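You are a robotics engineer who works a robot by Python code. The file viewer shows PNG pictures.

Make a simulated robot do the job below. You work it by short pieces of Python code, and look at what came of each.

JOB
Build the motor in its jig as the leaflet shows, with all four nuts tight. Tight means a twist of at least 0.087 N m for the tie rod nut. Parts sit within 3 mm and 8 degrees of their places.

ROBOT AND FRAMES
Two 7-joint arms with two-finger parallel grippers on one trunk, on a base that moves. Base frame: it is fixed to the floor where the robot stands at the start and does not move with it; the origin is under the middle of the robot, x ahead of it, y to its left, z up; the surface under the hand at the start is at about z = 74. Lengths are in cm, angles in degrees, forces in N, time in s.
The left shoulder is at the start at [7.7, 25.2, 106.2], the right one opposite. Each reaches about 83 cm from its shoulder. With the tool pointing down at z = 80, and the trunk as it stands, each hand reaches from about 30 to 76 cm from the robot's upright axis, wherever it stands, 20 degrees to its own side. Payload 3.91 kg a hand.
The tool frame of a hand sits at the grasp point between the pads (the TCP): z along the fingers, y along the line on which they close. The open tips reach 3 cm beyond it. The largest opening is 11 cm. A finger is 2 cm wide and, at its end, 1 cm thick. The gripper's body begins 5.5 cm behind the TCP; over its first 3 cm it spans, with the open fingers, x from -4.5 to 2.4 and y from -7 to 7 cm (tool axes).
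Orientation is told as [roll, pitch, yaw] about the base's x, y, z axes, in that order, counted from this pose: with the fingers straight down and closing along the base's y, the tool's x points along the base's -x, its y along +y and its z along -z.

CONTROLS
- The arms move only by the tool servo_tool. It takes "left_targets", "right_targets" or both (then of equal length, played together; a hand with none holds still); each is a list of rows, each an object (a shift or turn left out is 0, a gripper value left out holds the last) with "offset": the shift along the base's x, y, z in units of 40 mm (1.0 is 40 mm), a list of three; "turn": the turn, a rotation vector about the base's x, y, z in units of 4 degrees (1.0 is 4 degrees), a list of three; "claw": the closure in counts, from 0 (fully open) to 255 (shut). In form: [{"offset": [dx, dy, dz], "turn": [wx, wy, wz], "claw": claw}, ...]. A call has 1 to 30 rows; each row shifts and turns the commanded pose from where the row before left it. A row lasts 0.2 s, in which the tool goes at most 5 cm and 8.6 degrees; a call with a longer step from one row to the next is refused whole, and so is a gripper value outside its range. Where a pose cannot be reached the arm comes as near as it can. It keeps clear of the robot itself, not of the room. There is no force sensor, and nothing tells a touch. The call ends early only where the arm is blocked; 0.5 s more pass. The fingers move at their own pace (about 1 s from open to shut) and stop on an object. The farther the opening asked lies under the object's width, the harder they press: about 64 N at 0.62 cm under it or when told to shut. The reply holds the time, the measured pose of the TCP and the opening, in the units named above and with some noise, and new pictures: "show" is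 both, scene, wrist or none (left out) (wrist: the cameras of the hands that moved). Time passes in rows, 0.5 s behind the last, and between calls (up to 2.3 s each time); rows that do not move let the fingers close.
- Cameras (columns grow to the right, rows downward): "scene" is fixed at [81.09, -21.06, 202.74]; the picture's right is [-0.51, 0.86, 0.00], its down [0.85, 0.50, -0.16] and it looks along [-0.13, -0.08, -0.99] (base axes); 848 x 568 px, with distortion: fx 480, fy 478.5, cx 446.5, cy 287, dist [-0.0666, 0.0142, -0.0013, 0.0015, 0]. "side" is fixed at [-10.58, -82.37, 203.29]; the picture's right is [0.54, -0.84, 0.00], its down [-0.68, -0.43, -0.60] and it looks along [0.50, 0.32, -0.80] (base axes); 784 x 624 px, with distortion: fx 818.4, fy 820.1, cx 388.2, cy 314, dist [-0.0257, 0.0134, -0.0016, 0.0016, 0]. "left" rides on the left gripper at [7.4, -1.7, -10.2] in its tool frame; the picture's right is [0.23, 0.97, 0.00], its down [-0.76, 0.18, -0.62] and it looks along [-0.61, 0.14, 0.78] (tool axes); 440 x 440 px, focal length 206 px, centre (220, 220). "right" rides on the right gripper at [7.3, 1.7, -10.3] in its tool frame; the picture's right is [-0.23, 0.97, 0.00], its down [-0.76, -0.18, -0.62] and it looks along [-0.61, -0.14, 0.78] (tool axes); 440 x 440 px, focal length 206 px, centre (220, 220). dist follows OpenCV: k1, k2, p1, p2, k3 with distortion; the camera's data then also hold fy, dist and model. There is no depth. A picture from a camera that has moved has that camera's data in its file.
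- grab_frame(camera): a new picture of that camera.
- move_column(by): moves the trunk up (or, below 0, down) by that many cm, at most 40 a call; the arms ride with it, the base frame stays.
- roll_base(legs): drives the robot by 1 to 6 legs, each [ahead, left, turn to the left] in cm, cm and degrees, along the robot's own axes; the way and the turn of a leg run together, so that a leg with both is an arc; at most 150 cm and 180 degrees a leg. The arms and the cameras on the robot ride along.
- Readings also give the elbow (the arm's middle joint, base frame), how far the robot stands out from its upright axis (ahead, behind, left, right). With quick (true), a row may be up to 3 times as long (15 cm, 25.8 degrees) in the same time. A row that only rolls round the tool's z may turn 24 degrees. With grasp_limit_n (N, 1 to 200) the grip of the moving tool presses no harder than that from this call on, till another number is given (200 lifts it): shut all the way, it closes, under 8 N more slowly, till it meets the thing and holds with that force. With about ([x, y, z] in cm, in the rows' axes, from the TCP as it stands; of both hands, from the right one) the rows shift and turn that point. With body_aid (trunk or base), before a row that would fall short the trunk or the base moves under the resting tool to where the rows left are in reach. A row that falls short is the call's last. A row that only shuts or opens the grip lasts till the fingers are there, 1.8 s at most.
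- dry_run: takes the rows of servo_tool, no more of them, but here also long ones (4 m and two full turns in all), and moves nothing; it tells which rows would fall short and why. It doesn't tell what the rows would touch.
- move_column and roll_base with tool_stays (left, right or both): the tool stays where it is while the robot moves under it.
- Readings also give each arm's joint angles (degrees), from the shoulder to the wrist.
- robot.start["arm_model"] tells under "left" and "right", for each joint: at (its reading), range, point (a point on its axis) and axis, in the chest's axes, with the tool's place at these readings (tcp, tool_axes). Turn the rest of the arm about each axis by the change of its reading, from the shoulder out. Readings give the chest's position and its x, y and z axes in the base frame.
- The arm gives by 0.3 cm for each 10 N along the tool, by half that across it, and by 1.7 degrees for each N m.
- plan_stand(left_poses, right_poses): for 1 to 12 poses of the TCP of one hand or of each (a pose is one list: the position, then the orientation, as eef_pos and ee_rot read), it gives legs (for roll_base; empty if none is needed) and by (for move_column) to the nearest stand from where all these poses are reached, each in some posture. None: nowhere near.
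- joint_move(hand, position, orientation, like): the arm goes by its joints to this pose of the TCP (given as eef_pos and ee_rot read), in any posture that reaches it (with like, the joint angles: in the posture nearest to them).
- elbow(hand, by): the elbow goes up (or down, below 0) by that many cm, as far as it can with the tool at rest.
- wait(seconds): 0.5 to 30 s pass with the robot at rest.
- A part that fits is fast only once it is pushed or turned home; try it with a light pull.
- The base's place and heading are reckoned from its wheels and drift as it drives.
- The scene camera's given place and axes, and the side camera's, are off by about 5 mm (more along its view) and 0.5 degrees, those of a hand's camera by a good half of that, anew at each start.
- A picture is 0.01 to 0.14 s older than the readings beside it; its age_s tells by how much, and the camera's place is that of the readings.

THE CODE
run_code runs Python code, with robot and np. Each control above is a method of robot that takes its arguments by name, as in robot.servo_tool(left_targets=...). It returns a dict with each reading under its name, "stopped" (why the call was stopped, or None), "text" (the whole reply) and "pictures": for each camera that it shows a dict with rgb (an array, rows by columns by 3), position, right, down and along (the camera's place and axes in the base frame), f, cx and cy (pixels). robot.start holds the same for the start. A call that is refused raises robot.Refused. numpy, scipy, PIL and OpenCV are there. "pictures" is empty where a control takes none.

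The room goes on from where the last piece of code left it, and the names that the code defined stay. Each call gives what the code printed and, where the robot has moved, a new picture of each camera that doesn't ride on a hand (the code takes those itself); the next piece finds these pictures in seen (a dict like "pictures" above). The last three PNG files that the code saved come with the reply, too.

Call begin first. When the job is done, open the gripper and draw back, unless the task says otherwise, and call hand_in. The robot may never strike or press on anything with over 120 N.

Request:
begin()

```text
The code runs in /workdir/runs/start0.
t: 0.0
left_eef_pos: [43.12, -3.54, 106.58]
left_ee_rot: [0.0, 0.1, 0.1]
left_finger_gap: 10.99
left_joint angles: [132.4, 3.8, -67.9, 90.0, -79.0, 112.4, -89.4]
left_elbow: [40.31, 24.65, 113.22]
right_eef_pos: [35.66, -41.83, 111.25]
right_ee_rot: [0.1, -0.1, 0.2]
right_finger_gap: 11.01
right_joint angles: [38.3, 116.2, 20.6, 112.8, 125.2, -102.1, 30.0]
right_elbow: [8.82, -54.83, 122.1]
trunk travel left (down, up): [-32.5, 18.9]
robot x, y, heading: [0.45, 0.38, 0.2]
stands out: [48.9, 31.1, 31.9, 62.5]
chest position: [5.91, -0.01, 107.34]
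chest axes: [[0.8457, 0.0, -0.5337], [0.0, 1.0, 0.0], [0.5337, 0.0, 0.8457]]
at 0 s; pictures: scene, side
```

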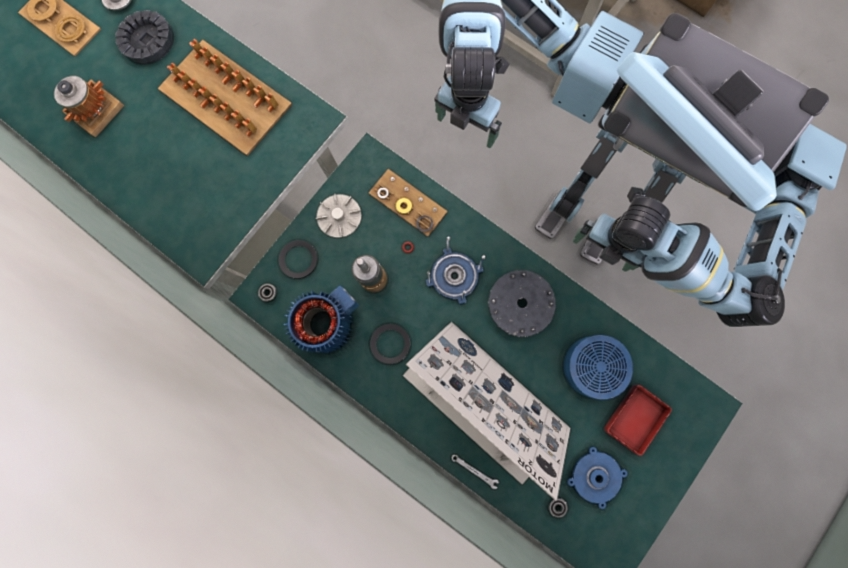

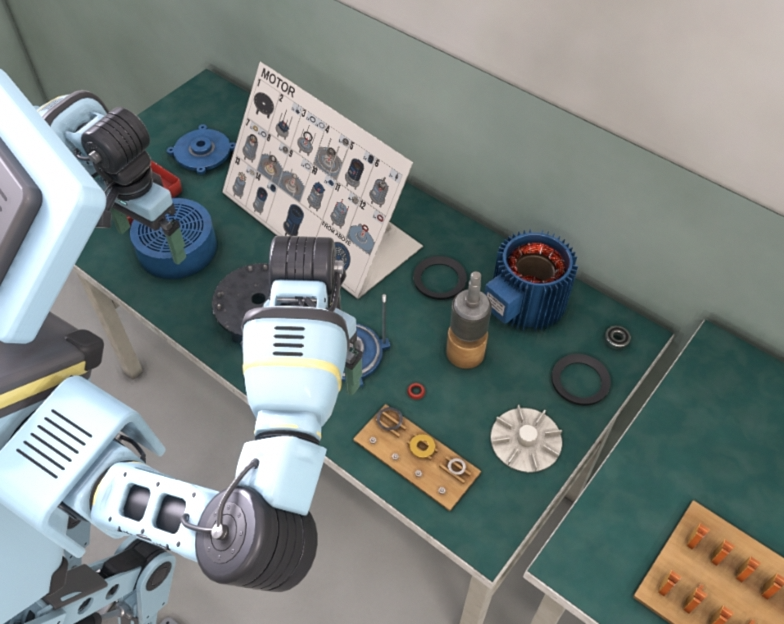

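```python
import os, json
from PIL import Image
import cv2
print(robot.start.keys())
for k,v in robot.start.items():
    if k!='pictures' and k!='text': print(k, v)
for k,v in robot.start['pictures'].items():
    print(k, {a:(b if a!='rgb' else b.shape) for a,b in v.items()})
r=robot.grab_frame(camera='left')
print(r['text'])
print({a:(b if a!='rgb' else b.shape) for a,b in r['pictures']['left'].items()})
Image.fromarray(r['pictures']['left']['rgb']).resize((880,880),Image.LANCZOS).save('l.png')
r=robot.grab_frame(camera='right')
Image.fromarray(r['pictures']['right']['rgb']).resize((880,880),Image.LANCZOS).save('r.png')
im=robot.start['pictures']['side']['rgb']
Image.fromarray(im[50:310,210:430]).resize((1100,1300),Image.LANCZOS).save('leaf.png')
```

```text
dict_keys(['stopped', 'text', 't', 'left_eef_pos', 'left_ee_rot', 'left_finger_gap', 'left_joint angles', 'left_elbow', 'right_eef_pos', 'right_ee_rot', 'right_finger_gap', 'right_joint angles', 'right_elbow', 'trunk travel left (down, up)', 'robot x, y, heading', 'stands out', 'chest position', 'chest axes', 'pictures', 'arm_model'])
stopped None
t 0.0
left_eef_pos [43.12, -3.54, 106.58]
left_ee_rot [0.0, 0.1, 0.1]
left_finger_gap 10.99
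left_joint angles [132.4, 3.8, -67.9, 90.0, -79.0, 112.4, -89.4]
left_elbow [40.31, 24.65, 113.22]
right_eef_pos [35.66, -41.83, 111.25]
right_ee_rot [0.1, -0.1, 0.2]
right_finger_gap 11.01
right_joint angles [38.3, 116.2, 20.6, 112.8, 125.2, -102.1, 30.0]
right_elbow [8.82, -54.83, 122.1]
trunk travel left (down, up) [-32.5, 18.9]
robot x, y, heading [0.45, 0.38, 0.2]
stands out [48.9, 31.1, 31.9, 62.5]
chest position [5.91, -0.01, 107.34]
chest axes [[0.8457, 0.0, -0.5337], [0.0, 1.0, 0.0], [0.5337, 0.0, 0.8457]]
arm_model {'left': {'at': [132.41, 3.75, -67.88, 90.03, -79.02, 112.4, -89.44], 'range': [[-66.0, 170.0], [-23.0, 147.0], [-147.0, 147.0], [2.0, 144.0], [-164.0, 164.0], [-115.0, 115.0], [-172.0, 172.0]], 'point': [[2.0, 18.2, 0.0], [2.0, 25.2, 0.0], [9.36, 25.85, 6.72], [25.89, 24.6, 23.35], [26.04, 15.71, 28.5], [21.67, -3.6, 35.16], [24.6, -3.6, 30.51]], 'axis': [[0.0, -1.0, 0.0], [-0.6744, 0.0, 0.7384], [-0.7368, -0.0654, -0.673], [0.643, -0.3757, -0.6674], [0.2095, 0.9244, -0.3186], [0.8457, -0.0078, 0.5336], [-0.5336, 0.0002, 0.8457]], 'slides': [False, False, False, False, False, False, False], 'tcp': [31.8, -3.6, 19.09], 'tool_axes': [[-0.8457, -0.002, -0.5336], [-0.0016, 1.0, -0.0012], [0.5336, -0.0002, -0.8457]]}, 'right': {'at': [38.33, 116.17, 20.57, 112.79, 125.19, -102.09, 30.0], 'range': [[-66.0, 170.0], [-23.0, 147.0], [-147.0, 147.0], [2.0, 144.0], [-164.0, 164.0], [-115.0, 115.0], [-172.0, 172.0]], 'point': [[2.0, -18.2, 0.0], [2.0, -25.2, 0.0], [-0.73, -34.16, 3.45], [-5.48, -54.6, 14.0], [0.31, -52.09, 22.1], [12.9, -41.84, 35.25], [15.84, -41.84, 30.6]], 'axis': [[0.0, -1.0, 0.0], [-0.7844, 0.0, -0.6202], [-0.2735, -0.8975, 0.3459], [-0.7967, 0.4129, 0.4413], [0.6028, 0.4904, 0.6294], [0.4237, -0.8651, 0.2684], [0.5349, -0.0002, -0.8449]],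 'slides': [False, False, False, False, False, False, False], 'tcp': [23.06, -41.84, 19.2], 'tool_axes': [[-0.8449, -0.0017, -0.5349], [-0.0014, 1.0, -0.001], [0.5349, -0.0002, -0.8449]]}}
scene {'position': array([ 81.09, -21.06, 202.74]), 'right': array([-0.5087,  0.861 ,  0.    ]), 'down': array([ 0.8505,  0.5025, -0.1556]), 'along': array([-0.134 , -0.0791, -0.9878]), 'f': 480.0, 'cx': 446.5, 'cy': 287.0, 'fy': 478.5, 'dist': array([-0.0666,  0.0142, -0.0013,  0.0015,  0.    ]), 'model': 'radial', 'age_s': 0.037, 'rgb': (568, 848, 3)}
right {'position': array([ 28.45, -40.11, 121.32]), 'right': array([0.2251, 0.9743, 0.0023]), 'down': array([ 0.7607, -0.1772,  0.6244]), 'along': array([ 0.6088, -0.1388, -0.7811]), 'f': 205.7, 'cx': 220.0, 'cy': 220.0, 'age_s': 0.041, 'rgb': (440, 440, 3)}
left {'position': array([ 35.8 ,  -5.28, 116.83]), 'right': array([-2.303e-01,  9.731e-01, -2.000e-04]), 'down': array([0.7604, 0.1801, 0.6239]), 'along': array([ 0.6072,  0.1435, -0.7814]), 'f': 205.7, 'cx': 220.0, 'cy': 220.0, 'age_s': 0.041, 'rgb': (440, 440, 3)}
side {'position': array([-10.58, -82.37, 203.29]), 'right': array([ 0.5365, -0.8439,  0.    ]), 'down': array([-0.6778, -0.4309, -0.5957]), 'along': array([ 0.5027,  0.3196, -0.8032]), 'f': 818.4, 'cx': 388.2, 'cy': 314.0, 'fy': 820.1, 'dist': array([-0.0257,  0.0134, -0.0016,  0.0016,  0.    ]), 'model': 'radial', 'age_s': 0.03, 'rgb': (624, 784, 3)}
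taken
{'position': array([ 35.8 ,  -5.28, 116.83]), 'right': array([-2.303e-01,  9.731e-01, -2.000e-04]), 'down': array([0.7604, 0.1801, 0.6239]), 'along': array([ 0.6072,  0.1435, -0.7814]), 'f': 205.7, 'cx': 220.0, 'cy': 220.0, 'age_s': 0.041, 'rgb': (440, 440, 3)}
at 0 s; pictures: l.png, r.png, leaf.png
```

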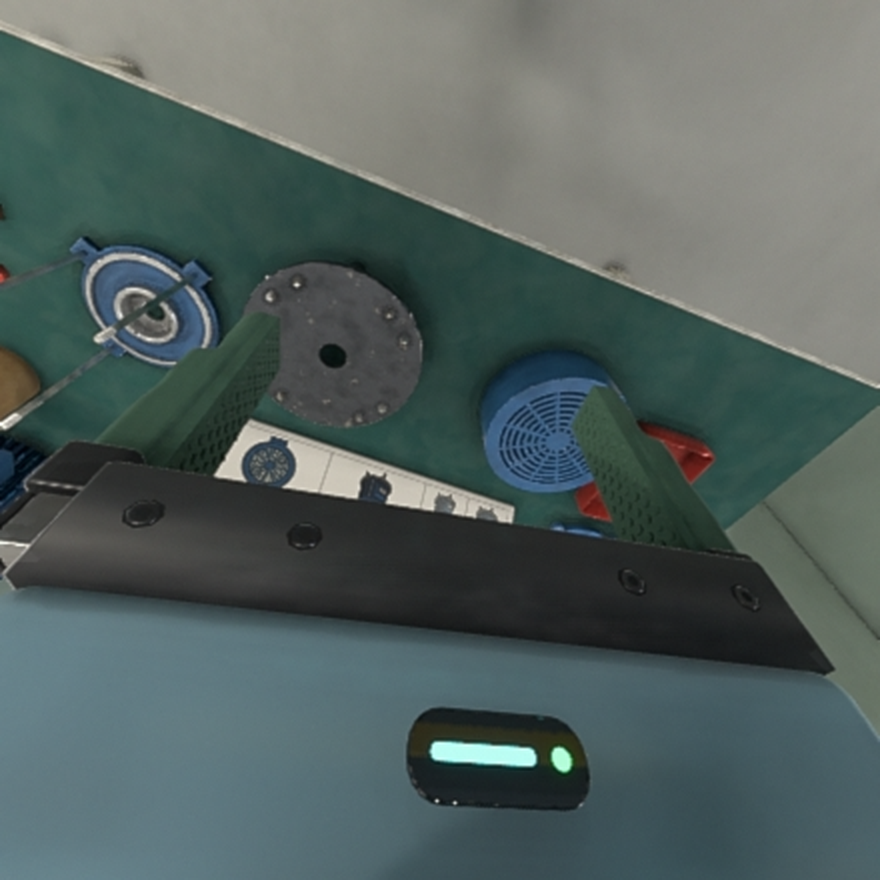

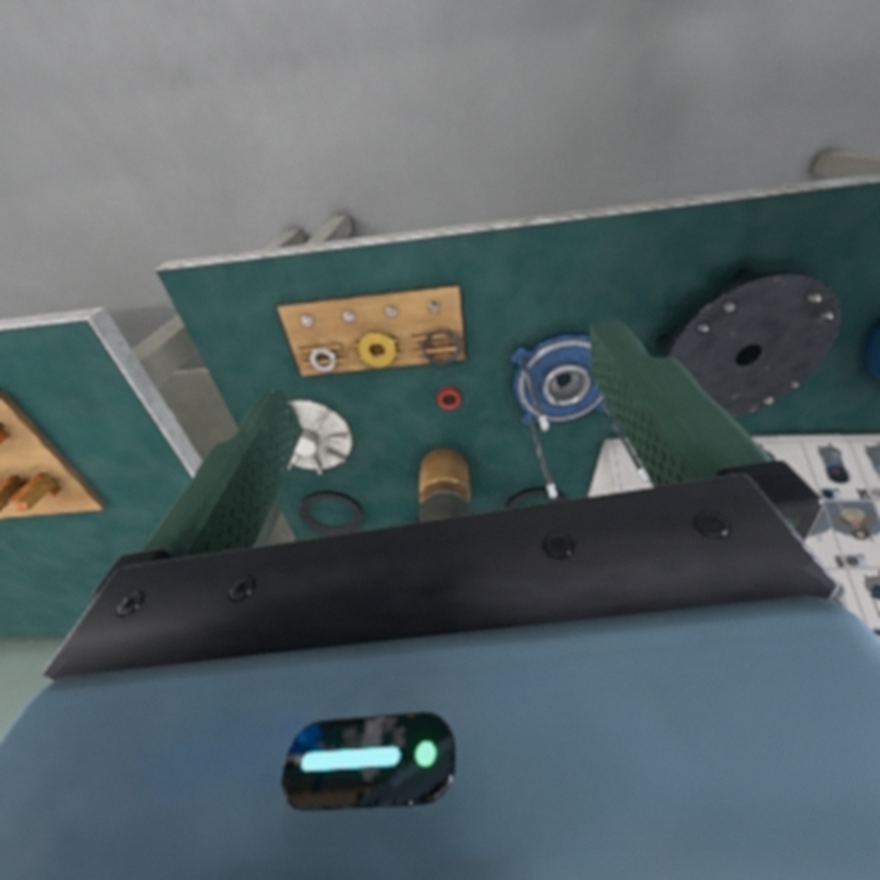

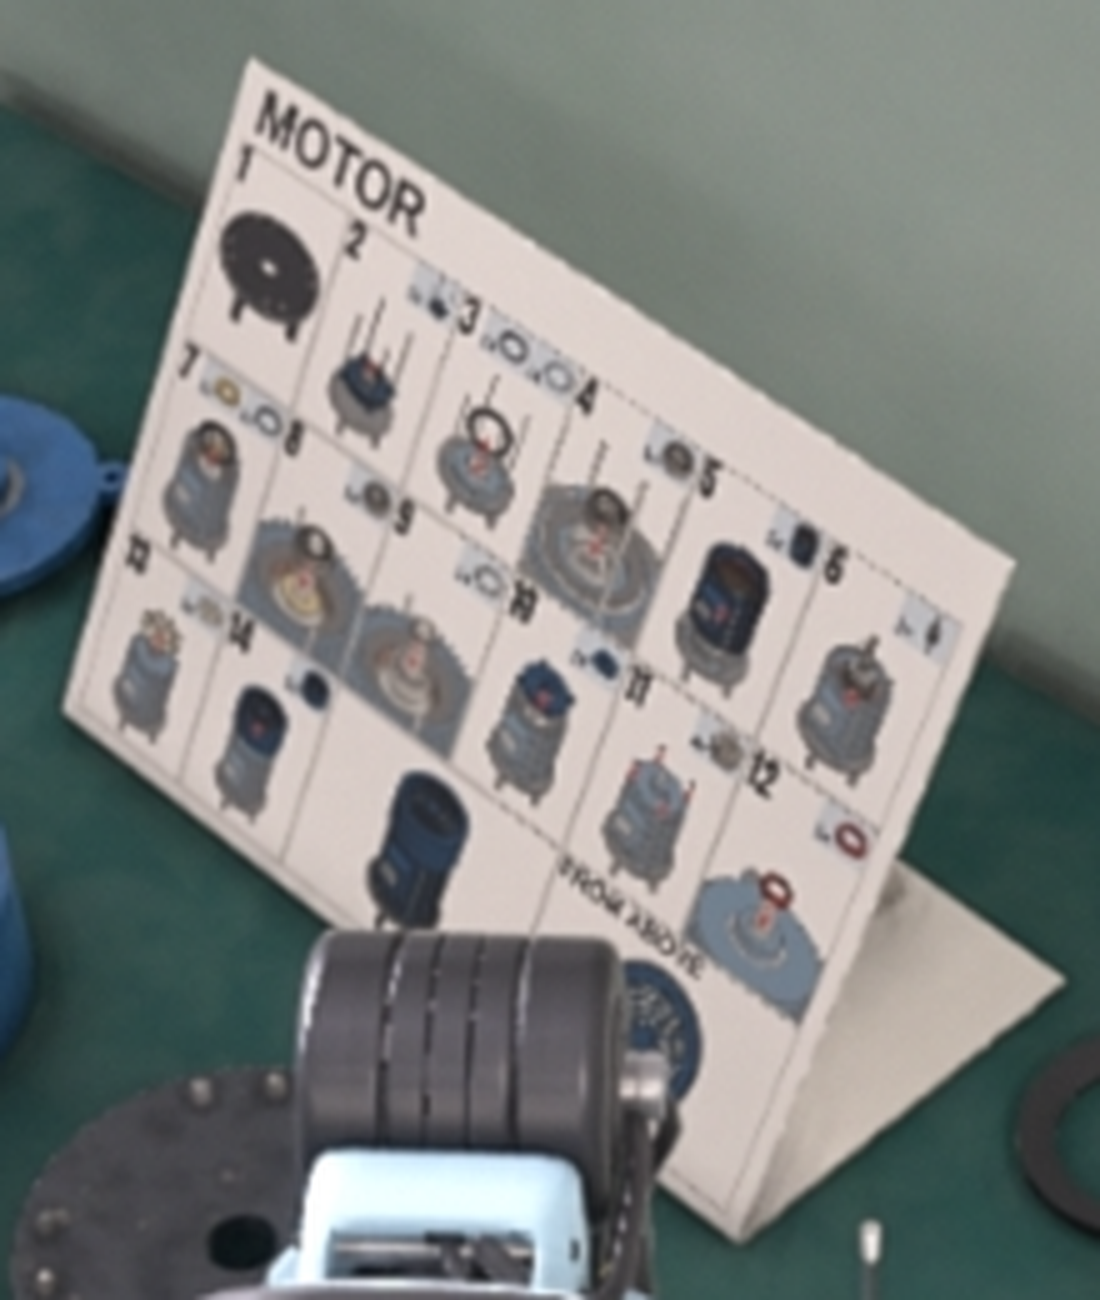

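```python
lib = r'''
import numpy as np, cv2, time
from PIL import Image, ImageDraw
from scipy.spatial.transform import Rotation as Rot
np.set_printoptions(precision=2, suppress=True, linewidth=160)
R0=np.diag([-1.,1.,-1.])
def rpy2R(rpy): return Rot.from_euler('xyz',rpy,degrees=True).as_matrix()@R0
def R2rpy(R): return Rot.from_matrix(R@R0.T).as_euler('xyz',degrees=True)
def Rz(a): return Rot.from_euler('z',a,degrees=True).as_matrix()
def Ry(a): return Rot.from_euler('y',a,degrees=True).as_matrix()
def Rx(a): return Rot.from_euler('x',a,degrees=True).as_matrix()
def camK(c):
    K=np.array([[c['f'],0,c['cx']],[0,c.get('fy',c['f']),c['cy']],[0,0,1.]])
    d=np.array(c['dist'],float) if 'dist' in c else np.zeros(5)
    return K,d
def camR(c):
    M=np.array([c['right'],c['down'],c['along']],float)
    u,s,vt=np.linalg.svd(M); return u@vt
def ray(c,uv):
    K,d=camK(c)
    p=cv2.undistortPoints(np.array(uv,float).reshape(-1,1,2),K,d).reshape(-1,2)
    v=np.c_[p,np.ones(len(p))]@camR(c)
    return v/np.linalg.norm(v,axis=1,keepdims=True)
def onz(c,uv,z):
    v=ray(c,uv); o=np.array(c['position'],float)
    P=o+v*((z-o[2])/v[:,2])[:,None]
    return P[0] if np.ndim(uv)==1 else P
def proj(c,P):
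    K,d=camK(c); P=np.array(P,float); one=P.ndim==1
    q=(P.reshape(-1,3)-np.array(c['position'],float))@camR(c).T
    x=q[:,0]/q[:,2]; y=q[:,1]/q[:,2]; r2=x*x+y*y
    k=1+d[0]*r2+d[1]*r2*r2+d[4]*r2**3
    xd=x*k+2*d[2]*x*y+d[3]*(r2+2*x*x); yd=y*k+d[2]*(r2+2*y*y)+2*d[3]*x*y
    uv=np.c_[K[0,0]*xd+K[0,2],K[1,1]*yd+K[1,2]]
    return uv[0] if one else uv
def tri(obs):
    A=np.zeros((3,3)); b=np.zeros(3)
    for c,uv in obs:
        v=ray(c,uv)[0]; M=np.eye(3)-np.outer(v,v); A+=M; b+=M@np.array(c['position'],float)
    P=np.linalg.solve(A,b)
    return P,[np.round(proj(c,P)-np.array(uv),1) for c,uv in obs]
def crop(c,box,s,name,grid=True,pts=None):
    im=c['rgb'] if isinstance(c,dict) else c
    x0,y0,x1,y1=[int(v) for v in box]
    I=Image.fromarray(im).crop((x0,y0,x1,y1)).resize((int((x1-x0)*s),int((y1-y0)*s)),Image.BICUBIC)
    D=ImageDraw.Draw(I)
    if grid:
        st=10 if s>=4 else 20
        for x in range((x0//st+1)*st,x1,st):
            X=(x-x0+.5)*s; D.line([(X,0),(X,8)],fill=(255,255,0)); D.text((X+2,8),str(x),fill=(255,255,0))
        for y in range((y0//st+1)*st,y1,st):
            Y=(y-y0+.5)*s; D.line([(0,Y),(8,Y)],fill=(255,255,0)); D.text((10,Y-5),str(y),fill=(255,255,0))
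    if pts is not None:
        for p in np.array(pts).reshape(-1,2):
            X=(p[0]-x0+.5)*s; Y=(p[1]-y0+.5)*s
            D.ellipse([X-1,Y-1,X+1,Y+1],fill=(255,0,255))
    if name: I.save(name)
    return I
def ortho(c,cx,cy,z,half,res=900,name=None,step=1,circ=None,marks=None):
    # top view at height z: up = +x, left = +y
    g=(np.arange(res)+.5)/res*2*half-half
    X=cx-g[:,None]+0*g[None,:]; Y=cy-g[None,:]+0*g[:,None]
    P=np.c_[X.ravel(),Y.ravel(),np.full(res*res,z)]
    uv=proj(c,P).astype(np.float32)
    beh=((P-np.array(c['position']))@np.array(c['along']))<0.5
    uv[beh]=-10
    im=cv2.remap(c['rgb'],uv[:,0].reshape(res,res),uv[:,1].reshape(res,res),cv2.INTER_CUBIC)
    I=Image.fromarray(im); D=ImageDraw.Draw(I); s=res/(2*half)
    f=lambda x,y:((cy+half-y)*s,(cx+half-x)*s)
    if step:
        for x in np.arange(np.ceil((cx-half)/step)*step,cx+half,step):
            v=f(x,cy)[1]; D.line([(0,v),(8,v)],fill=(255,255,0)); D.text((10,v-5),'%g'%round(x,2),fill=(255,255,0))
        for y in np.arange(np.ceil((cy-half)/step)*step,cy+half,step):
            u=f(cx,y)[0]; D.line([(u,0),(u,8)],fill=(255,255,0)); D.text((u+2,8),'%g'%round(y,2),fill=(255,255,0))
    for (x,y,r) in (circ or []):
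        u,v=f(x,y)
        for a in np.arange(0,360,10):
            uu=u+r*s*np.cos(np.radians(a)); vv=v+r*s*np.sin(np.radians(a)); D.ellipse([uu-1,vv-1,uu+1,vv+1],fill=(255,0,255))
    for (x,y) in (marks or []):
        u,v=f(x,y); D.line([(u-6,v),(u+6,v)],fill=(255,0,0)); D.line([(u,v-6),(u,v+6)],fill=(255,0,0))
    if name: I.save(name)
    return I
def tile(ims,name,cols=2):
    w=max(i.size[0] for i in ims); h=max(i.size[1] for i in ims); rows=(len(ims)+cols-1)//cols
    T=Image.new('RGB',(w*cols,h*rows))
    for k,i in enumerate(ims): T.paste(i,((k%cols)*w,(k//cols)*h))
    T.save(name)
'''
open('lib.py','w').write(lib); exec(lib)
S=robot.start['pictures']['scene']; SD=robot.start['pictures']['side']
ortho(S,58,-20,74,55,1300,'top.png',step=5)
crop(S,(230,130,570,400),4,'c1.png')
crop(SD,(340,210,680,530),4,'c2.png')
for n,a,b in [('leaf TL',(558,499),(260,62)),('leaf TR',(404,375),(413,162)),('leaf BR',(451,322),(357,298)),('leaf BL',(571,428),(223,192)),('shaft',(364,266),(476,275)),('red',(408,247),(416,391)),('bear',(267,292),(618,337)),('fan',(337,213),(527,433))]:
    print(n,tri([(S,a),(SD,b)]))
```

```text
leaf TL (array([ 93.12,  13.32, 101.05]), [array([ 3.9, -0.1]), array([3.9, 0.6])])
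leaf TR (array([ 87.49, -26.66,  98.6 ]), [array([ 4.8, -0.4]), array([ 5.6, -0.5])])
leaf BR (array([ 70.67, -24.6 ,  74.43]), [array([ 3.9, -0.3]), array([ 5.3, -0.1])])
leaf BL (array([78.84, 16.4 , 74.8 ]), [array([ 3.8, -0.2]), array([4.5, 0.6])])
shaft (array([ 71.8 , -48.  ,  95.82]), [array([ 1.4, -0. ]), array([ 1.8, -0.2])])
red (array([ 58.85, -45.42,  73.91]), [array([ 3.4, -0.2]), array([ 5.2, -0.4])])
bear (array([ 89.37, -71.94,  74.89]), [array([ 3., -0.]), array([ 4.1, -0.9])])
fan (array([ 60.93, -66.86,  76.  ]), [array([ 3.6, -0. ]), array([ 5.6, -0.8])])
at 0 s; pictures: top.png, c1.png, c2.png
```

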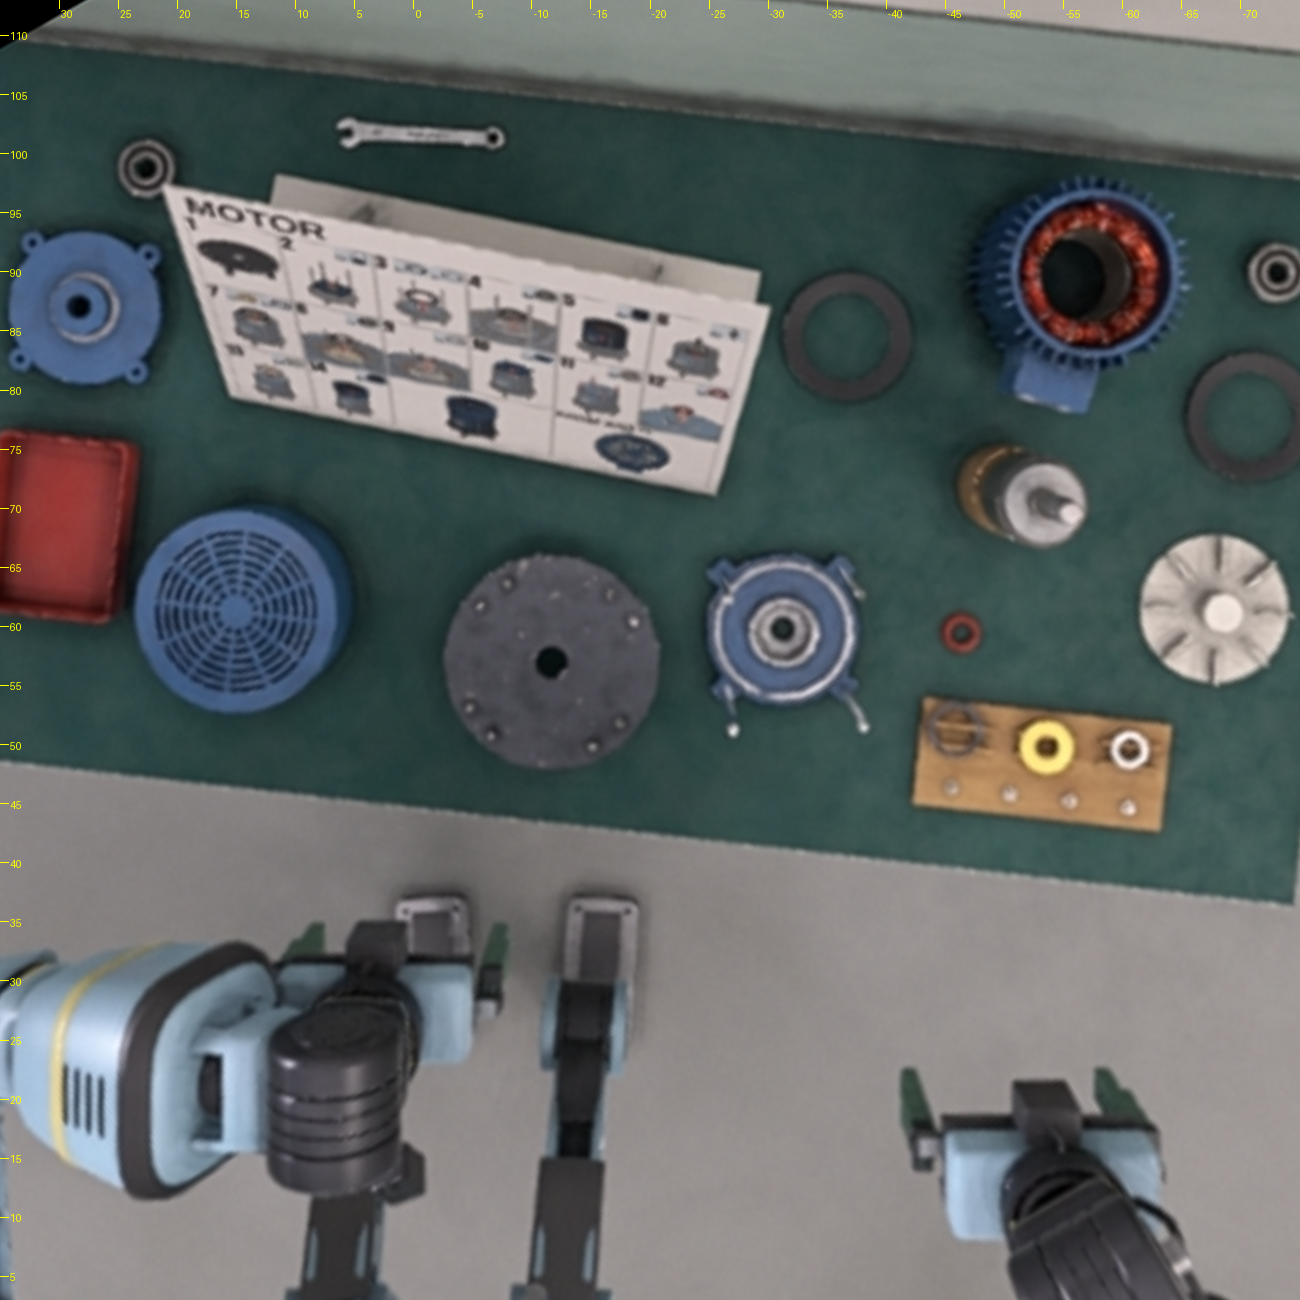

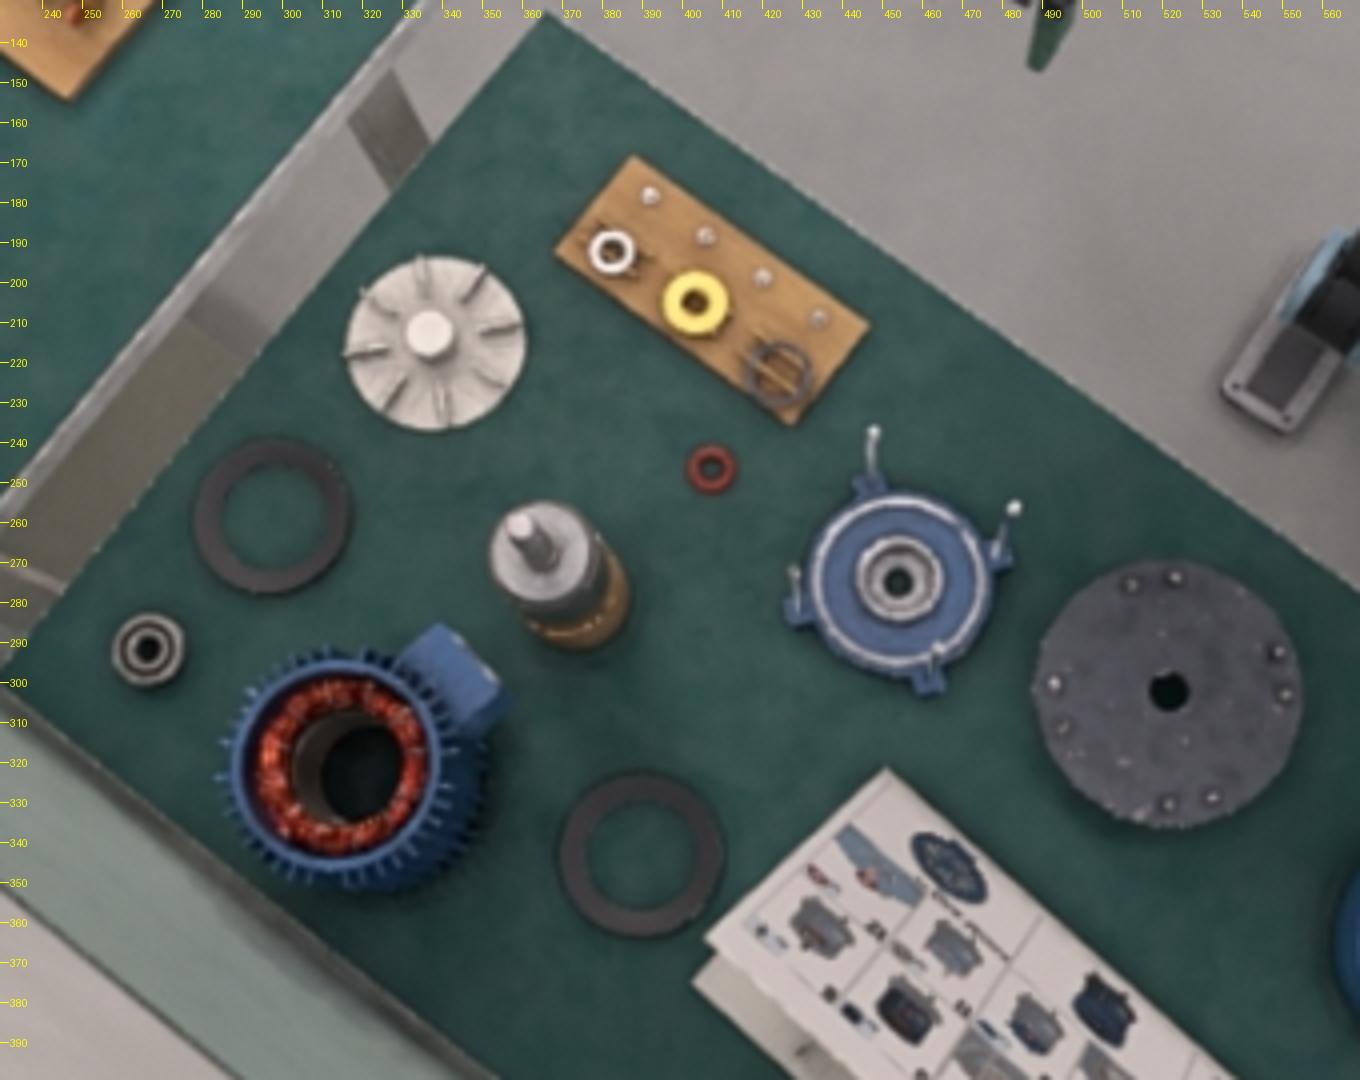

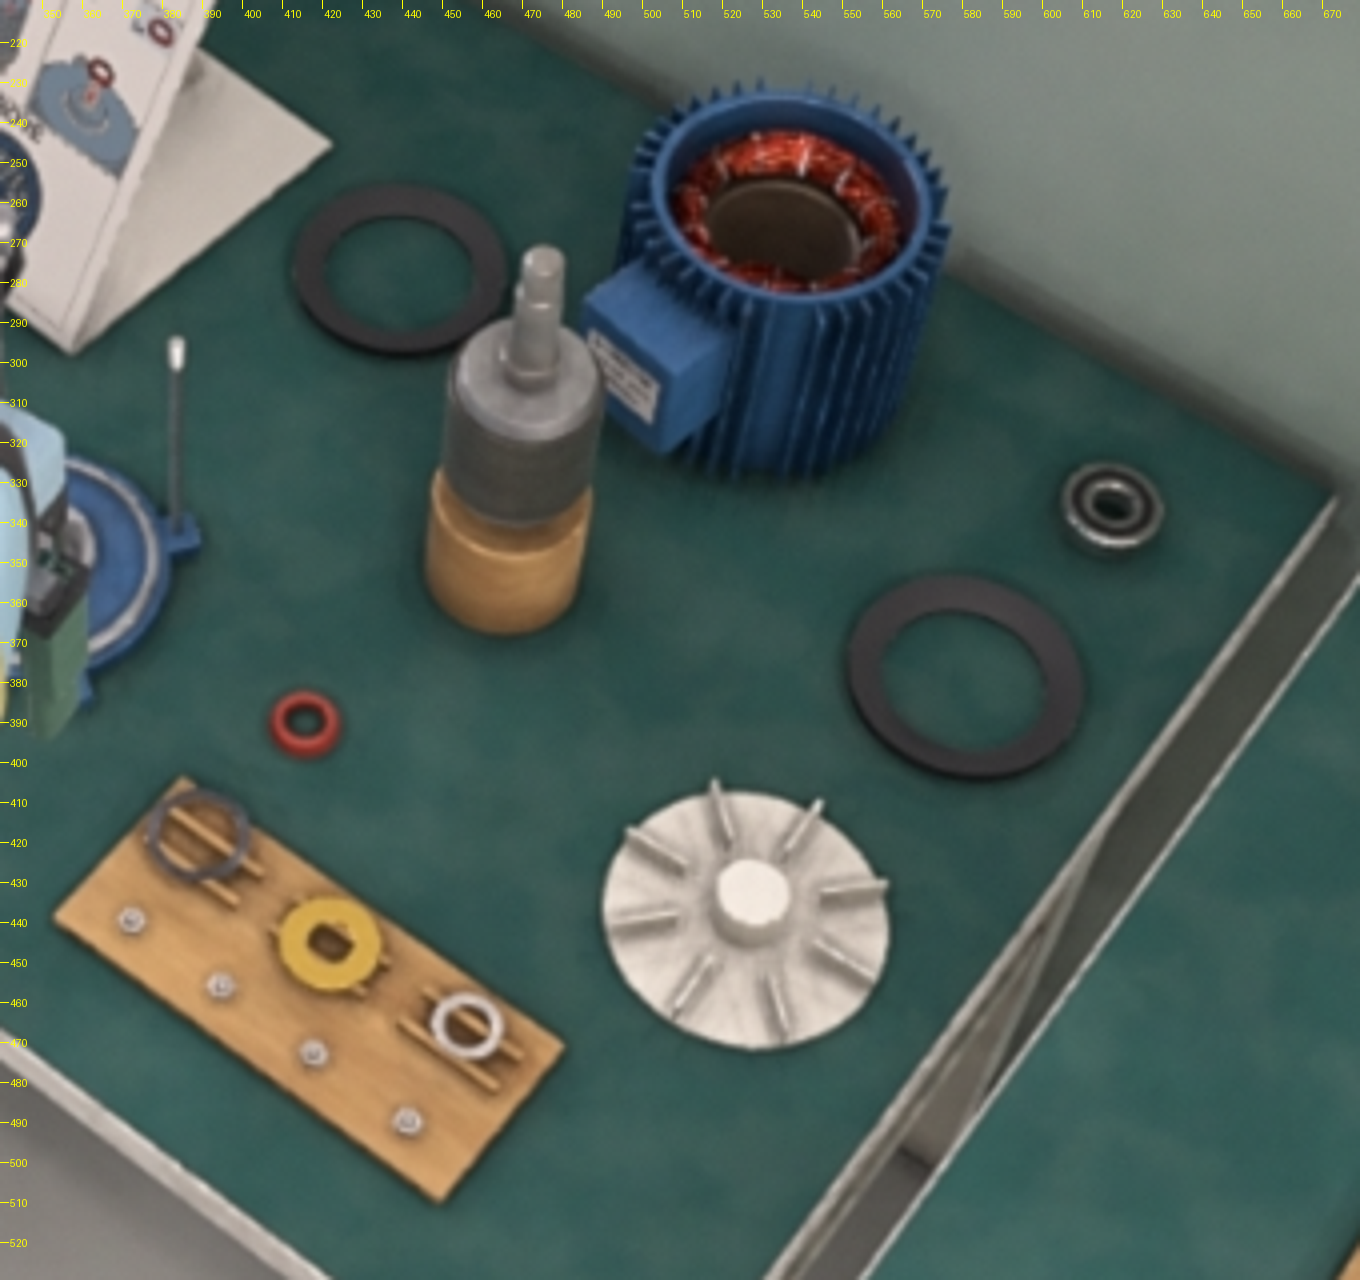

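```python
lib2 = r'''
ST={'r':robot.start}
def upd(r):
    if 'left_eef_pos' in r: ST['r']=r
    if r.get('stopped'): print('STOPPED:',r['stopped'])
    return r
def pose(h):
    r=ST['r']; return np.array(r[h+'_eef_pos'],float), rpy2R(r[h+'_ee_rot'])
def st(h=None):
    r=ST['r']
    for k in ([h] if h else ['left','right']):
        print(k,r[k+'_eef_pos'],r[k+'_ee_rot'],'gap',r[k+'_finger_gap'],'q',r[k+'_joint angles'],'el',r[k+'_elbow'])
    if not h: print('t',r['t'],'base',r['robot x, y, heading'],'chest',r['chest position'],r['trunk travel left (down, up)'])
def mkrows(dp,dr,v=3.0,w=7.0,claw=None,ease=True):
    dp=np.array(dp,float); dr=np.array(dr,float)
    n=max(1,int(np.ceil(max(np.linalg.norm(dp)/v,np.linalg.norm(dr)/w)-1e-9)))
    if ease and n>=2:
        wt=np.r_[0.5,np.ones(n-1),0.5]
    else: wt=np.ones(n)
    wt=wt/wt.sum(); rows=[]
    for k in wt:
        d={'offset':(dp*k/4).tolist(),'turn':(dr*k/4).tolist()}
        if claw is not None: d['claw']=claw
        rows.append(d)
    return rows
def play(h,rows,**kw):
    r=None
    for i in range(0,len(rows),30):
        r=upd(robot.servo_tool(**{h+'_targets':rows[i:i+30]},**kw))
        if r['stopped']: break
    return r
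def rel(h,dp=(0,0,0),dr=(0,0,0),v=3.0,w=7.0,claw=None,**kw):
    return play(h,mkrows(dp,dr,v,w,claw),**kw)
def delta(h,p,R):
    p0,Rc=pose(h)
    dp=np.zeros(3) if p is None else np.array(p,float)-p0
    if R is None: return dp,np.zeros(3)
    R=np.array(R,float)
    if R.shape==(3,): R=rpy2R(R)
    return dp,np.degrees(Rot.from_matrix(R@Rc.T).as_rotvec())
def go(h,p=None,R=None,v=3.0,w=7.0,claw=None,**kw):
    dp,dr=delta(h,p,R); return rel(h,dp,dr,v,w,claw,**kw)
def dry(h,p=None,R=None):
    dp,dr=delta(h,p,R); rows=mkrows(dp,dr,4.5,8,ease=False)
    if len(rows)>30: rows=mkrows(dp,dr,np.linalg.norm(dp)/30+1e-3,np.linalg.norm(dr)/30+1e-3,ease=False)
    r=robot.dry_run(**{h+'_targets':rows}); print(r['text']); return r
def pic(cam): return robot.grab_frame(camera=cam)['pictures'][cam]
def show(c,name,s=2,rot=False):
    I=Image.fromarray(c['rgb']); I=I.resize((int(I.size[0]*s),int(I.size[1]*s)),Image.BICUBIC)
    if rot: I=I.rotate(180)
    if name: I.save(name)
    return I
'''
open('lib2.py','w').write(lib2); exec(lib2)
TL=np.array([92.8,14,100]);TR=np.array([85.5,-26.7,99.5]);BL=np.array([78.8,16.4,74.5]);BR=np.array([70.7,-24.6,74.4])
lu=(BR-BL)/np.linalg.norm(BR-BL); lv=(TL-BL); lv-=lu*(lv@lu); lh=np.linalg.norm(lv); lv/=lh; ln=np.cross(lu,lv)
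print(lu,lv,ln,lh,np.linalg.norm(BR-BL))
Rl=rpy2R([0,-42,-14])
def leafpose(u,v,d):
    T=BL+lu*u+lv*v
    dirv=Rl@np.array([-np.sin(np.radians(17)),0.08,np.cos(np.radians(17))])
    cam=T-dirv*d
    return cam-Rl@np.array([7.4,-1.7,-10.2])
for a in [(21,17,30),(7,21,19),(21,21,19),(35,21,19),(35,12,19)]:
    p=leafpose(*a); print(p,(p+Rl[:,2]*3-BL)@ln)
dry('left',leafpose(21,17,30),Rl)
```

```text
[-0.19 -0.98 -0.  ] [ 0.48 -0.1   0.87] [-0.86  0.17  0.49] 29.186189507700583 41.7925830740336
[ 69.67  -3.28 102.12] 15.117180626356319
[83.66  8.64 99.99] 4.094798684148927
[80.94 -5.09 99.95] 4.094798684148931
[ 78.23 -18.83  99.92] 4.094798684148929
[ 73.94 -17.96  92.06] 4.0947986841489294
every row is in reach
at 0 s; pictures: scene, side
```

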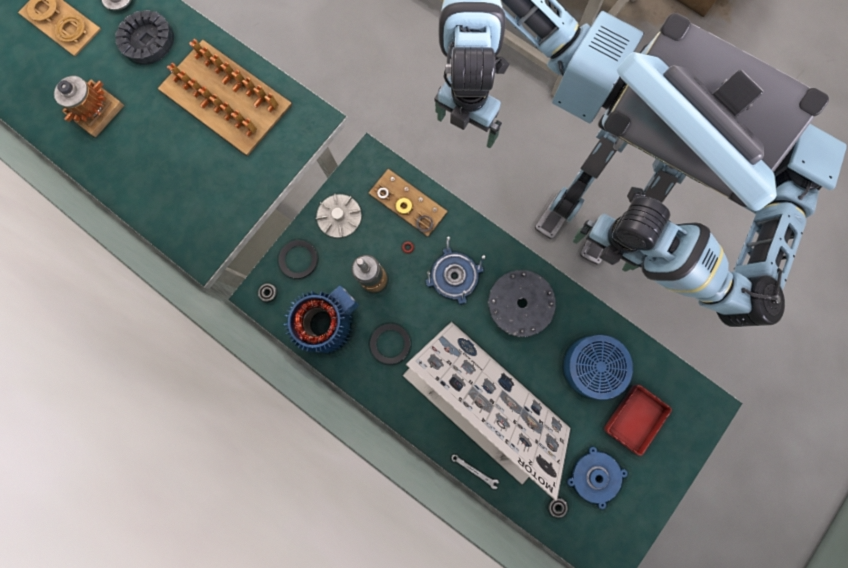

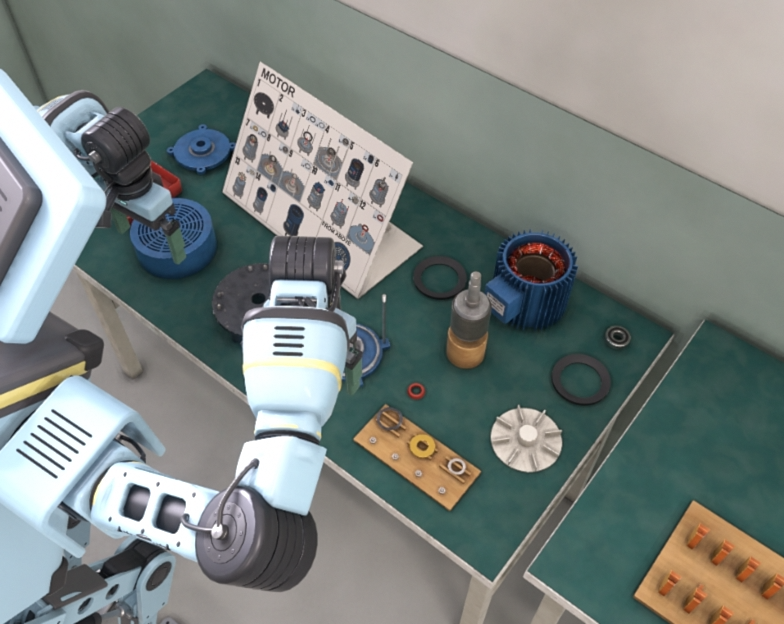

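```python
r=go('left',leafpose(21,17,30),Rl); st()
c=pic('left'); show(c,'l.png',2.5,True)
def leafview(c,u0,u1,v0,v1,s,name):
    U,V=np.meshgrid(np.arange(u0,u1,1/s),np.arange(v1,v0,-1/s))
    P=BL+U.reshape(-1,1)*lu+V.reshape(-1,1)*lv
    uv=proj(c,P).astype(np.float32)
    im=cv2.remap(c['rgb'],uv[:,0].reshape(U.shape),uv[:,1].reshape(U.shape),cv2.INTER_CUBIC)
    I=Image.fromarray(im)
    if name: I.save(name)
    return I
leafview(c,-3,45,-3,32,28,'lv.png')
```

```text
left [69.75, -3.16, 101.89] [0.2, -41.8, -14.1] gap 10.99 q [132.6, 5.6, -88.8, 67.3, -113.7, 68.7, -127.2] el [40.25, 25.65, 112.32]
right [35.66, -41.83, 111.26] [0.1, -0.1, 0.2] gap 11.01 q [38.2, 116.1, 20.5, 112.9, 125.1, -102.0, 30.0] el [9.03, -54.3, 122.0]
t 2.5 base [0.45, 0.38, 0.2] chest [5.98, -0.12, 107.44] [-32.5, 18.9]
at 2 s; pictures: scene, side, l.png, lv.png
```

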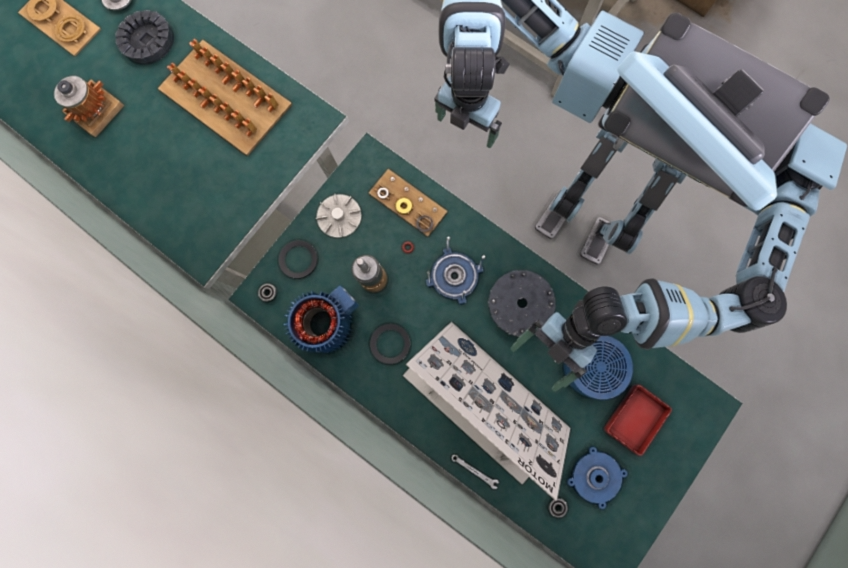

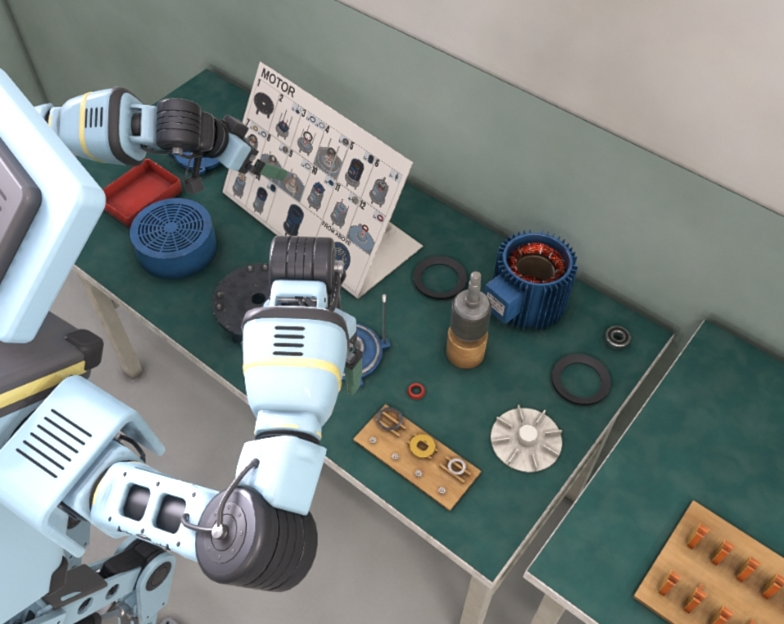

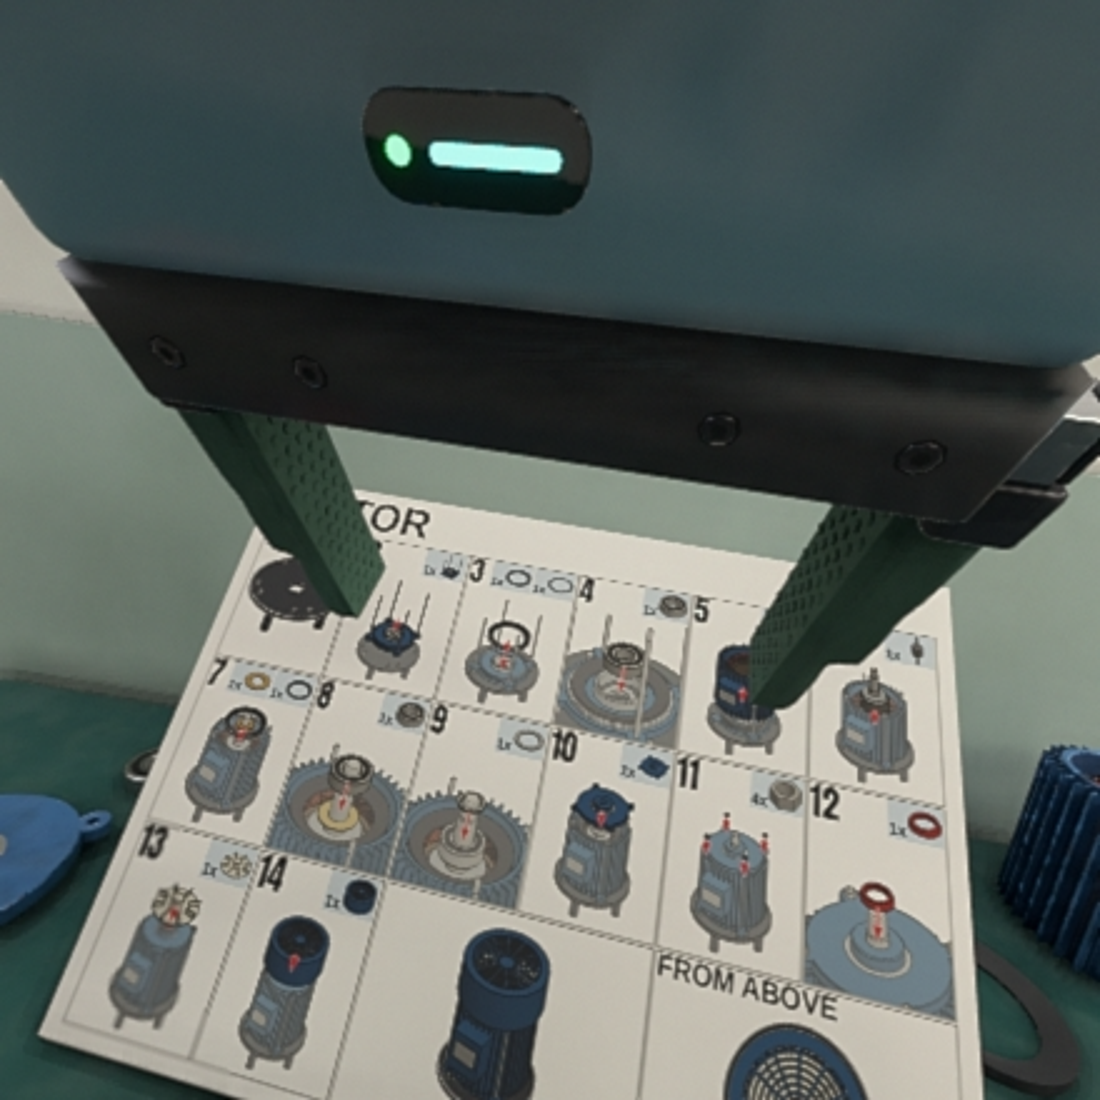

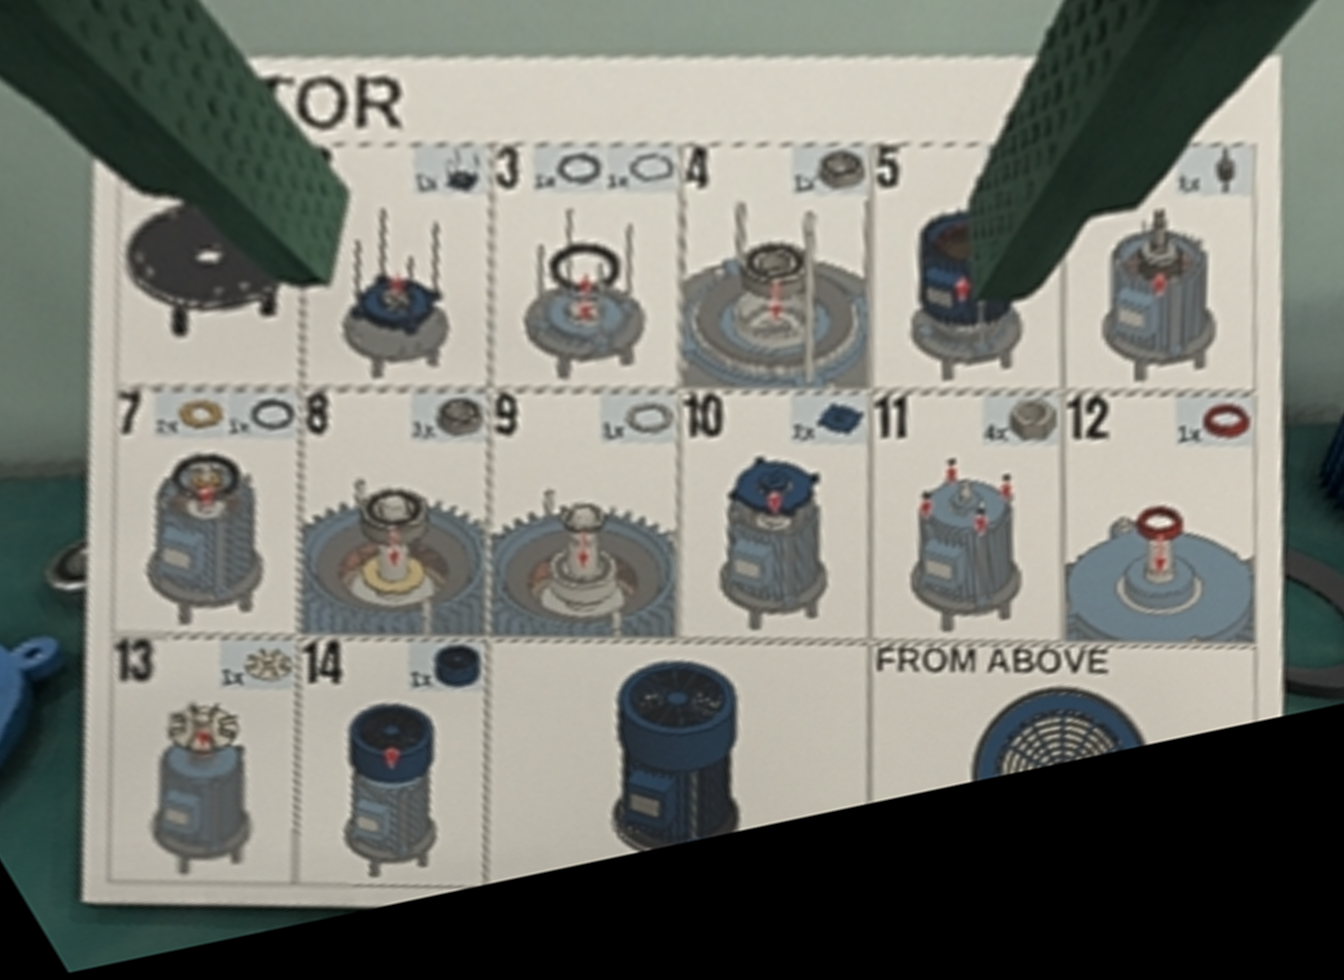

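```python
LV={}
for k,(u,v) in enumerate([(7.5,22),(21,22),(34.5,22)]):
    go('left',leafpose(u,v,19),Rl); robot.wait(seconds=0.5)
    c=pic('left'); LV[(u,v)]=c
    leafview(c,u-9,u+9,v-14,v+6,55,'lv%d.png'%k)
st()
```

```text
left [81.18, 4.24, 100.77] [-0.4, -42.2, -13.8] gap 10.99 q [129.4, -9.9, -82.0, 12.8, -101.7, 56.6, -169.6] el [39.58, 16.63, 110.28]
right [35.66, -41.84, 111.25] [0.1, -0.1, 0.2] gap 11.01 q [38.3, 116.2, 20.6, 112.8, 125.2, -102.1, 30.0] el [8.8, -54.39, 121.94]
t 7.2 base [0.45, 0.38, 0.2] chest [6.02, 0.06, 107.23] [-32.5, 18.9]
at 8 s; pictures: scene, side, lv0.png, lv1.png, lv2.png
```

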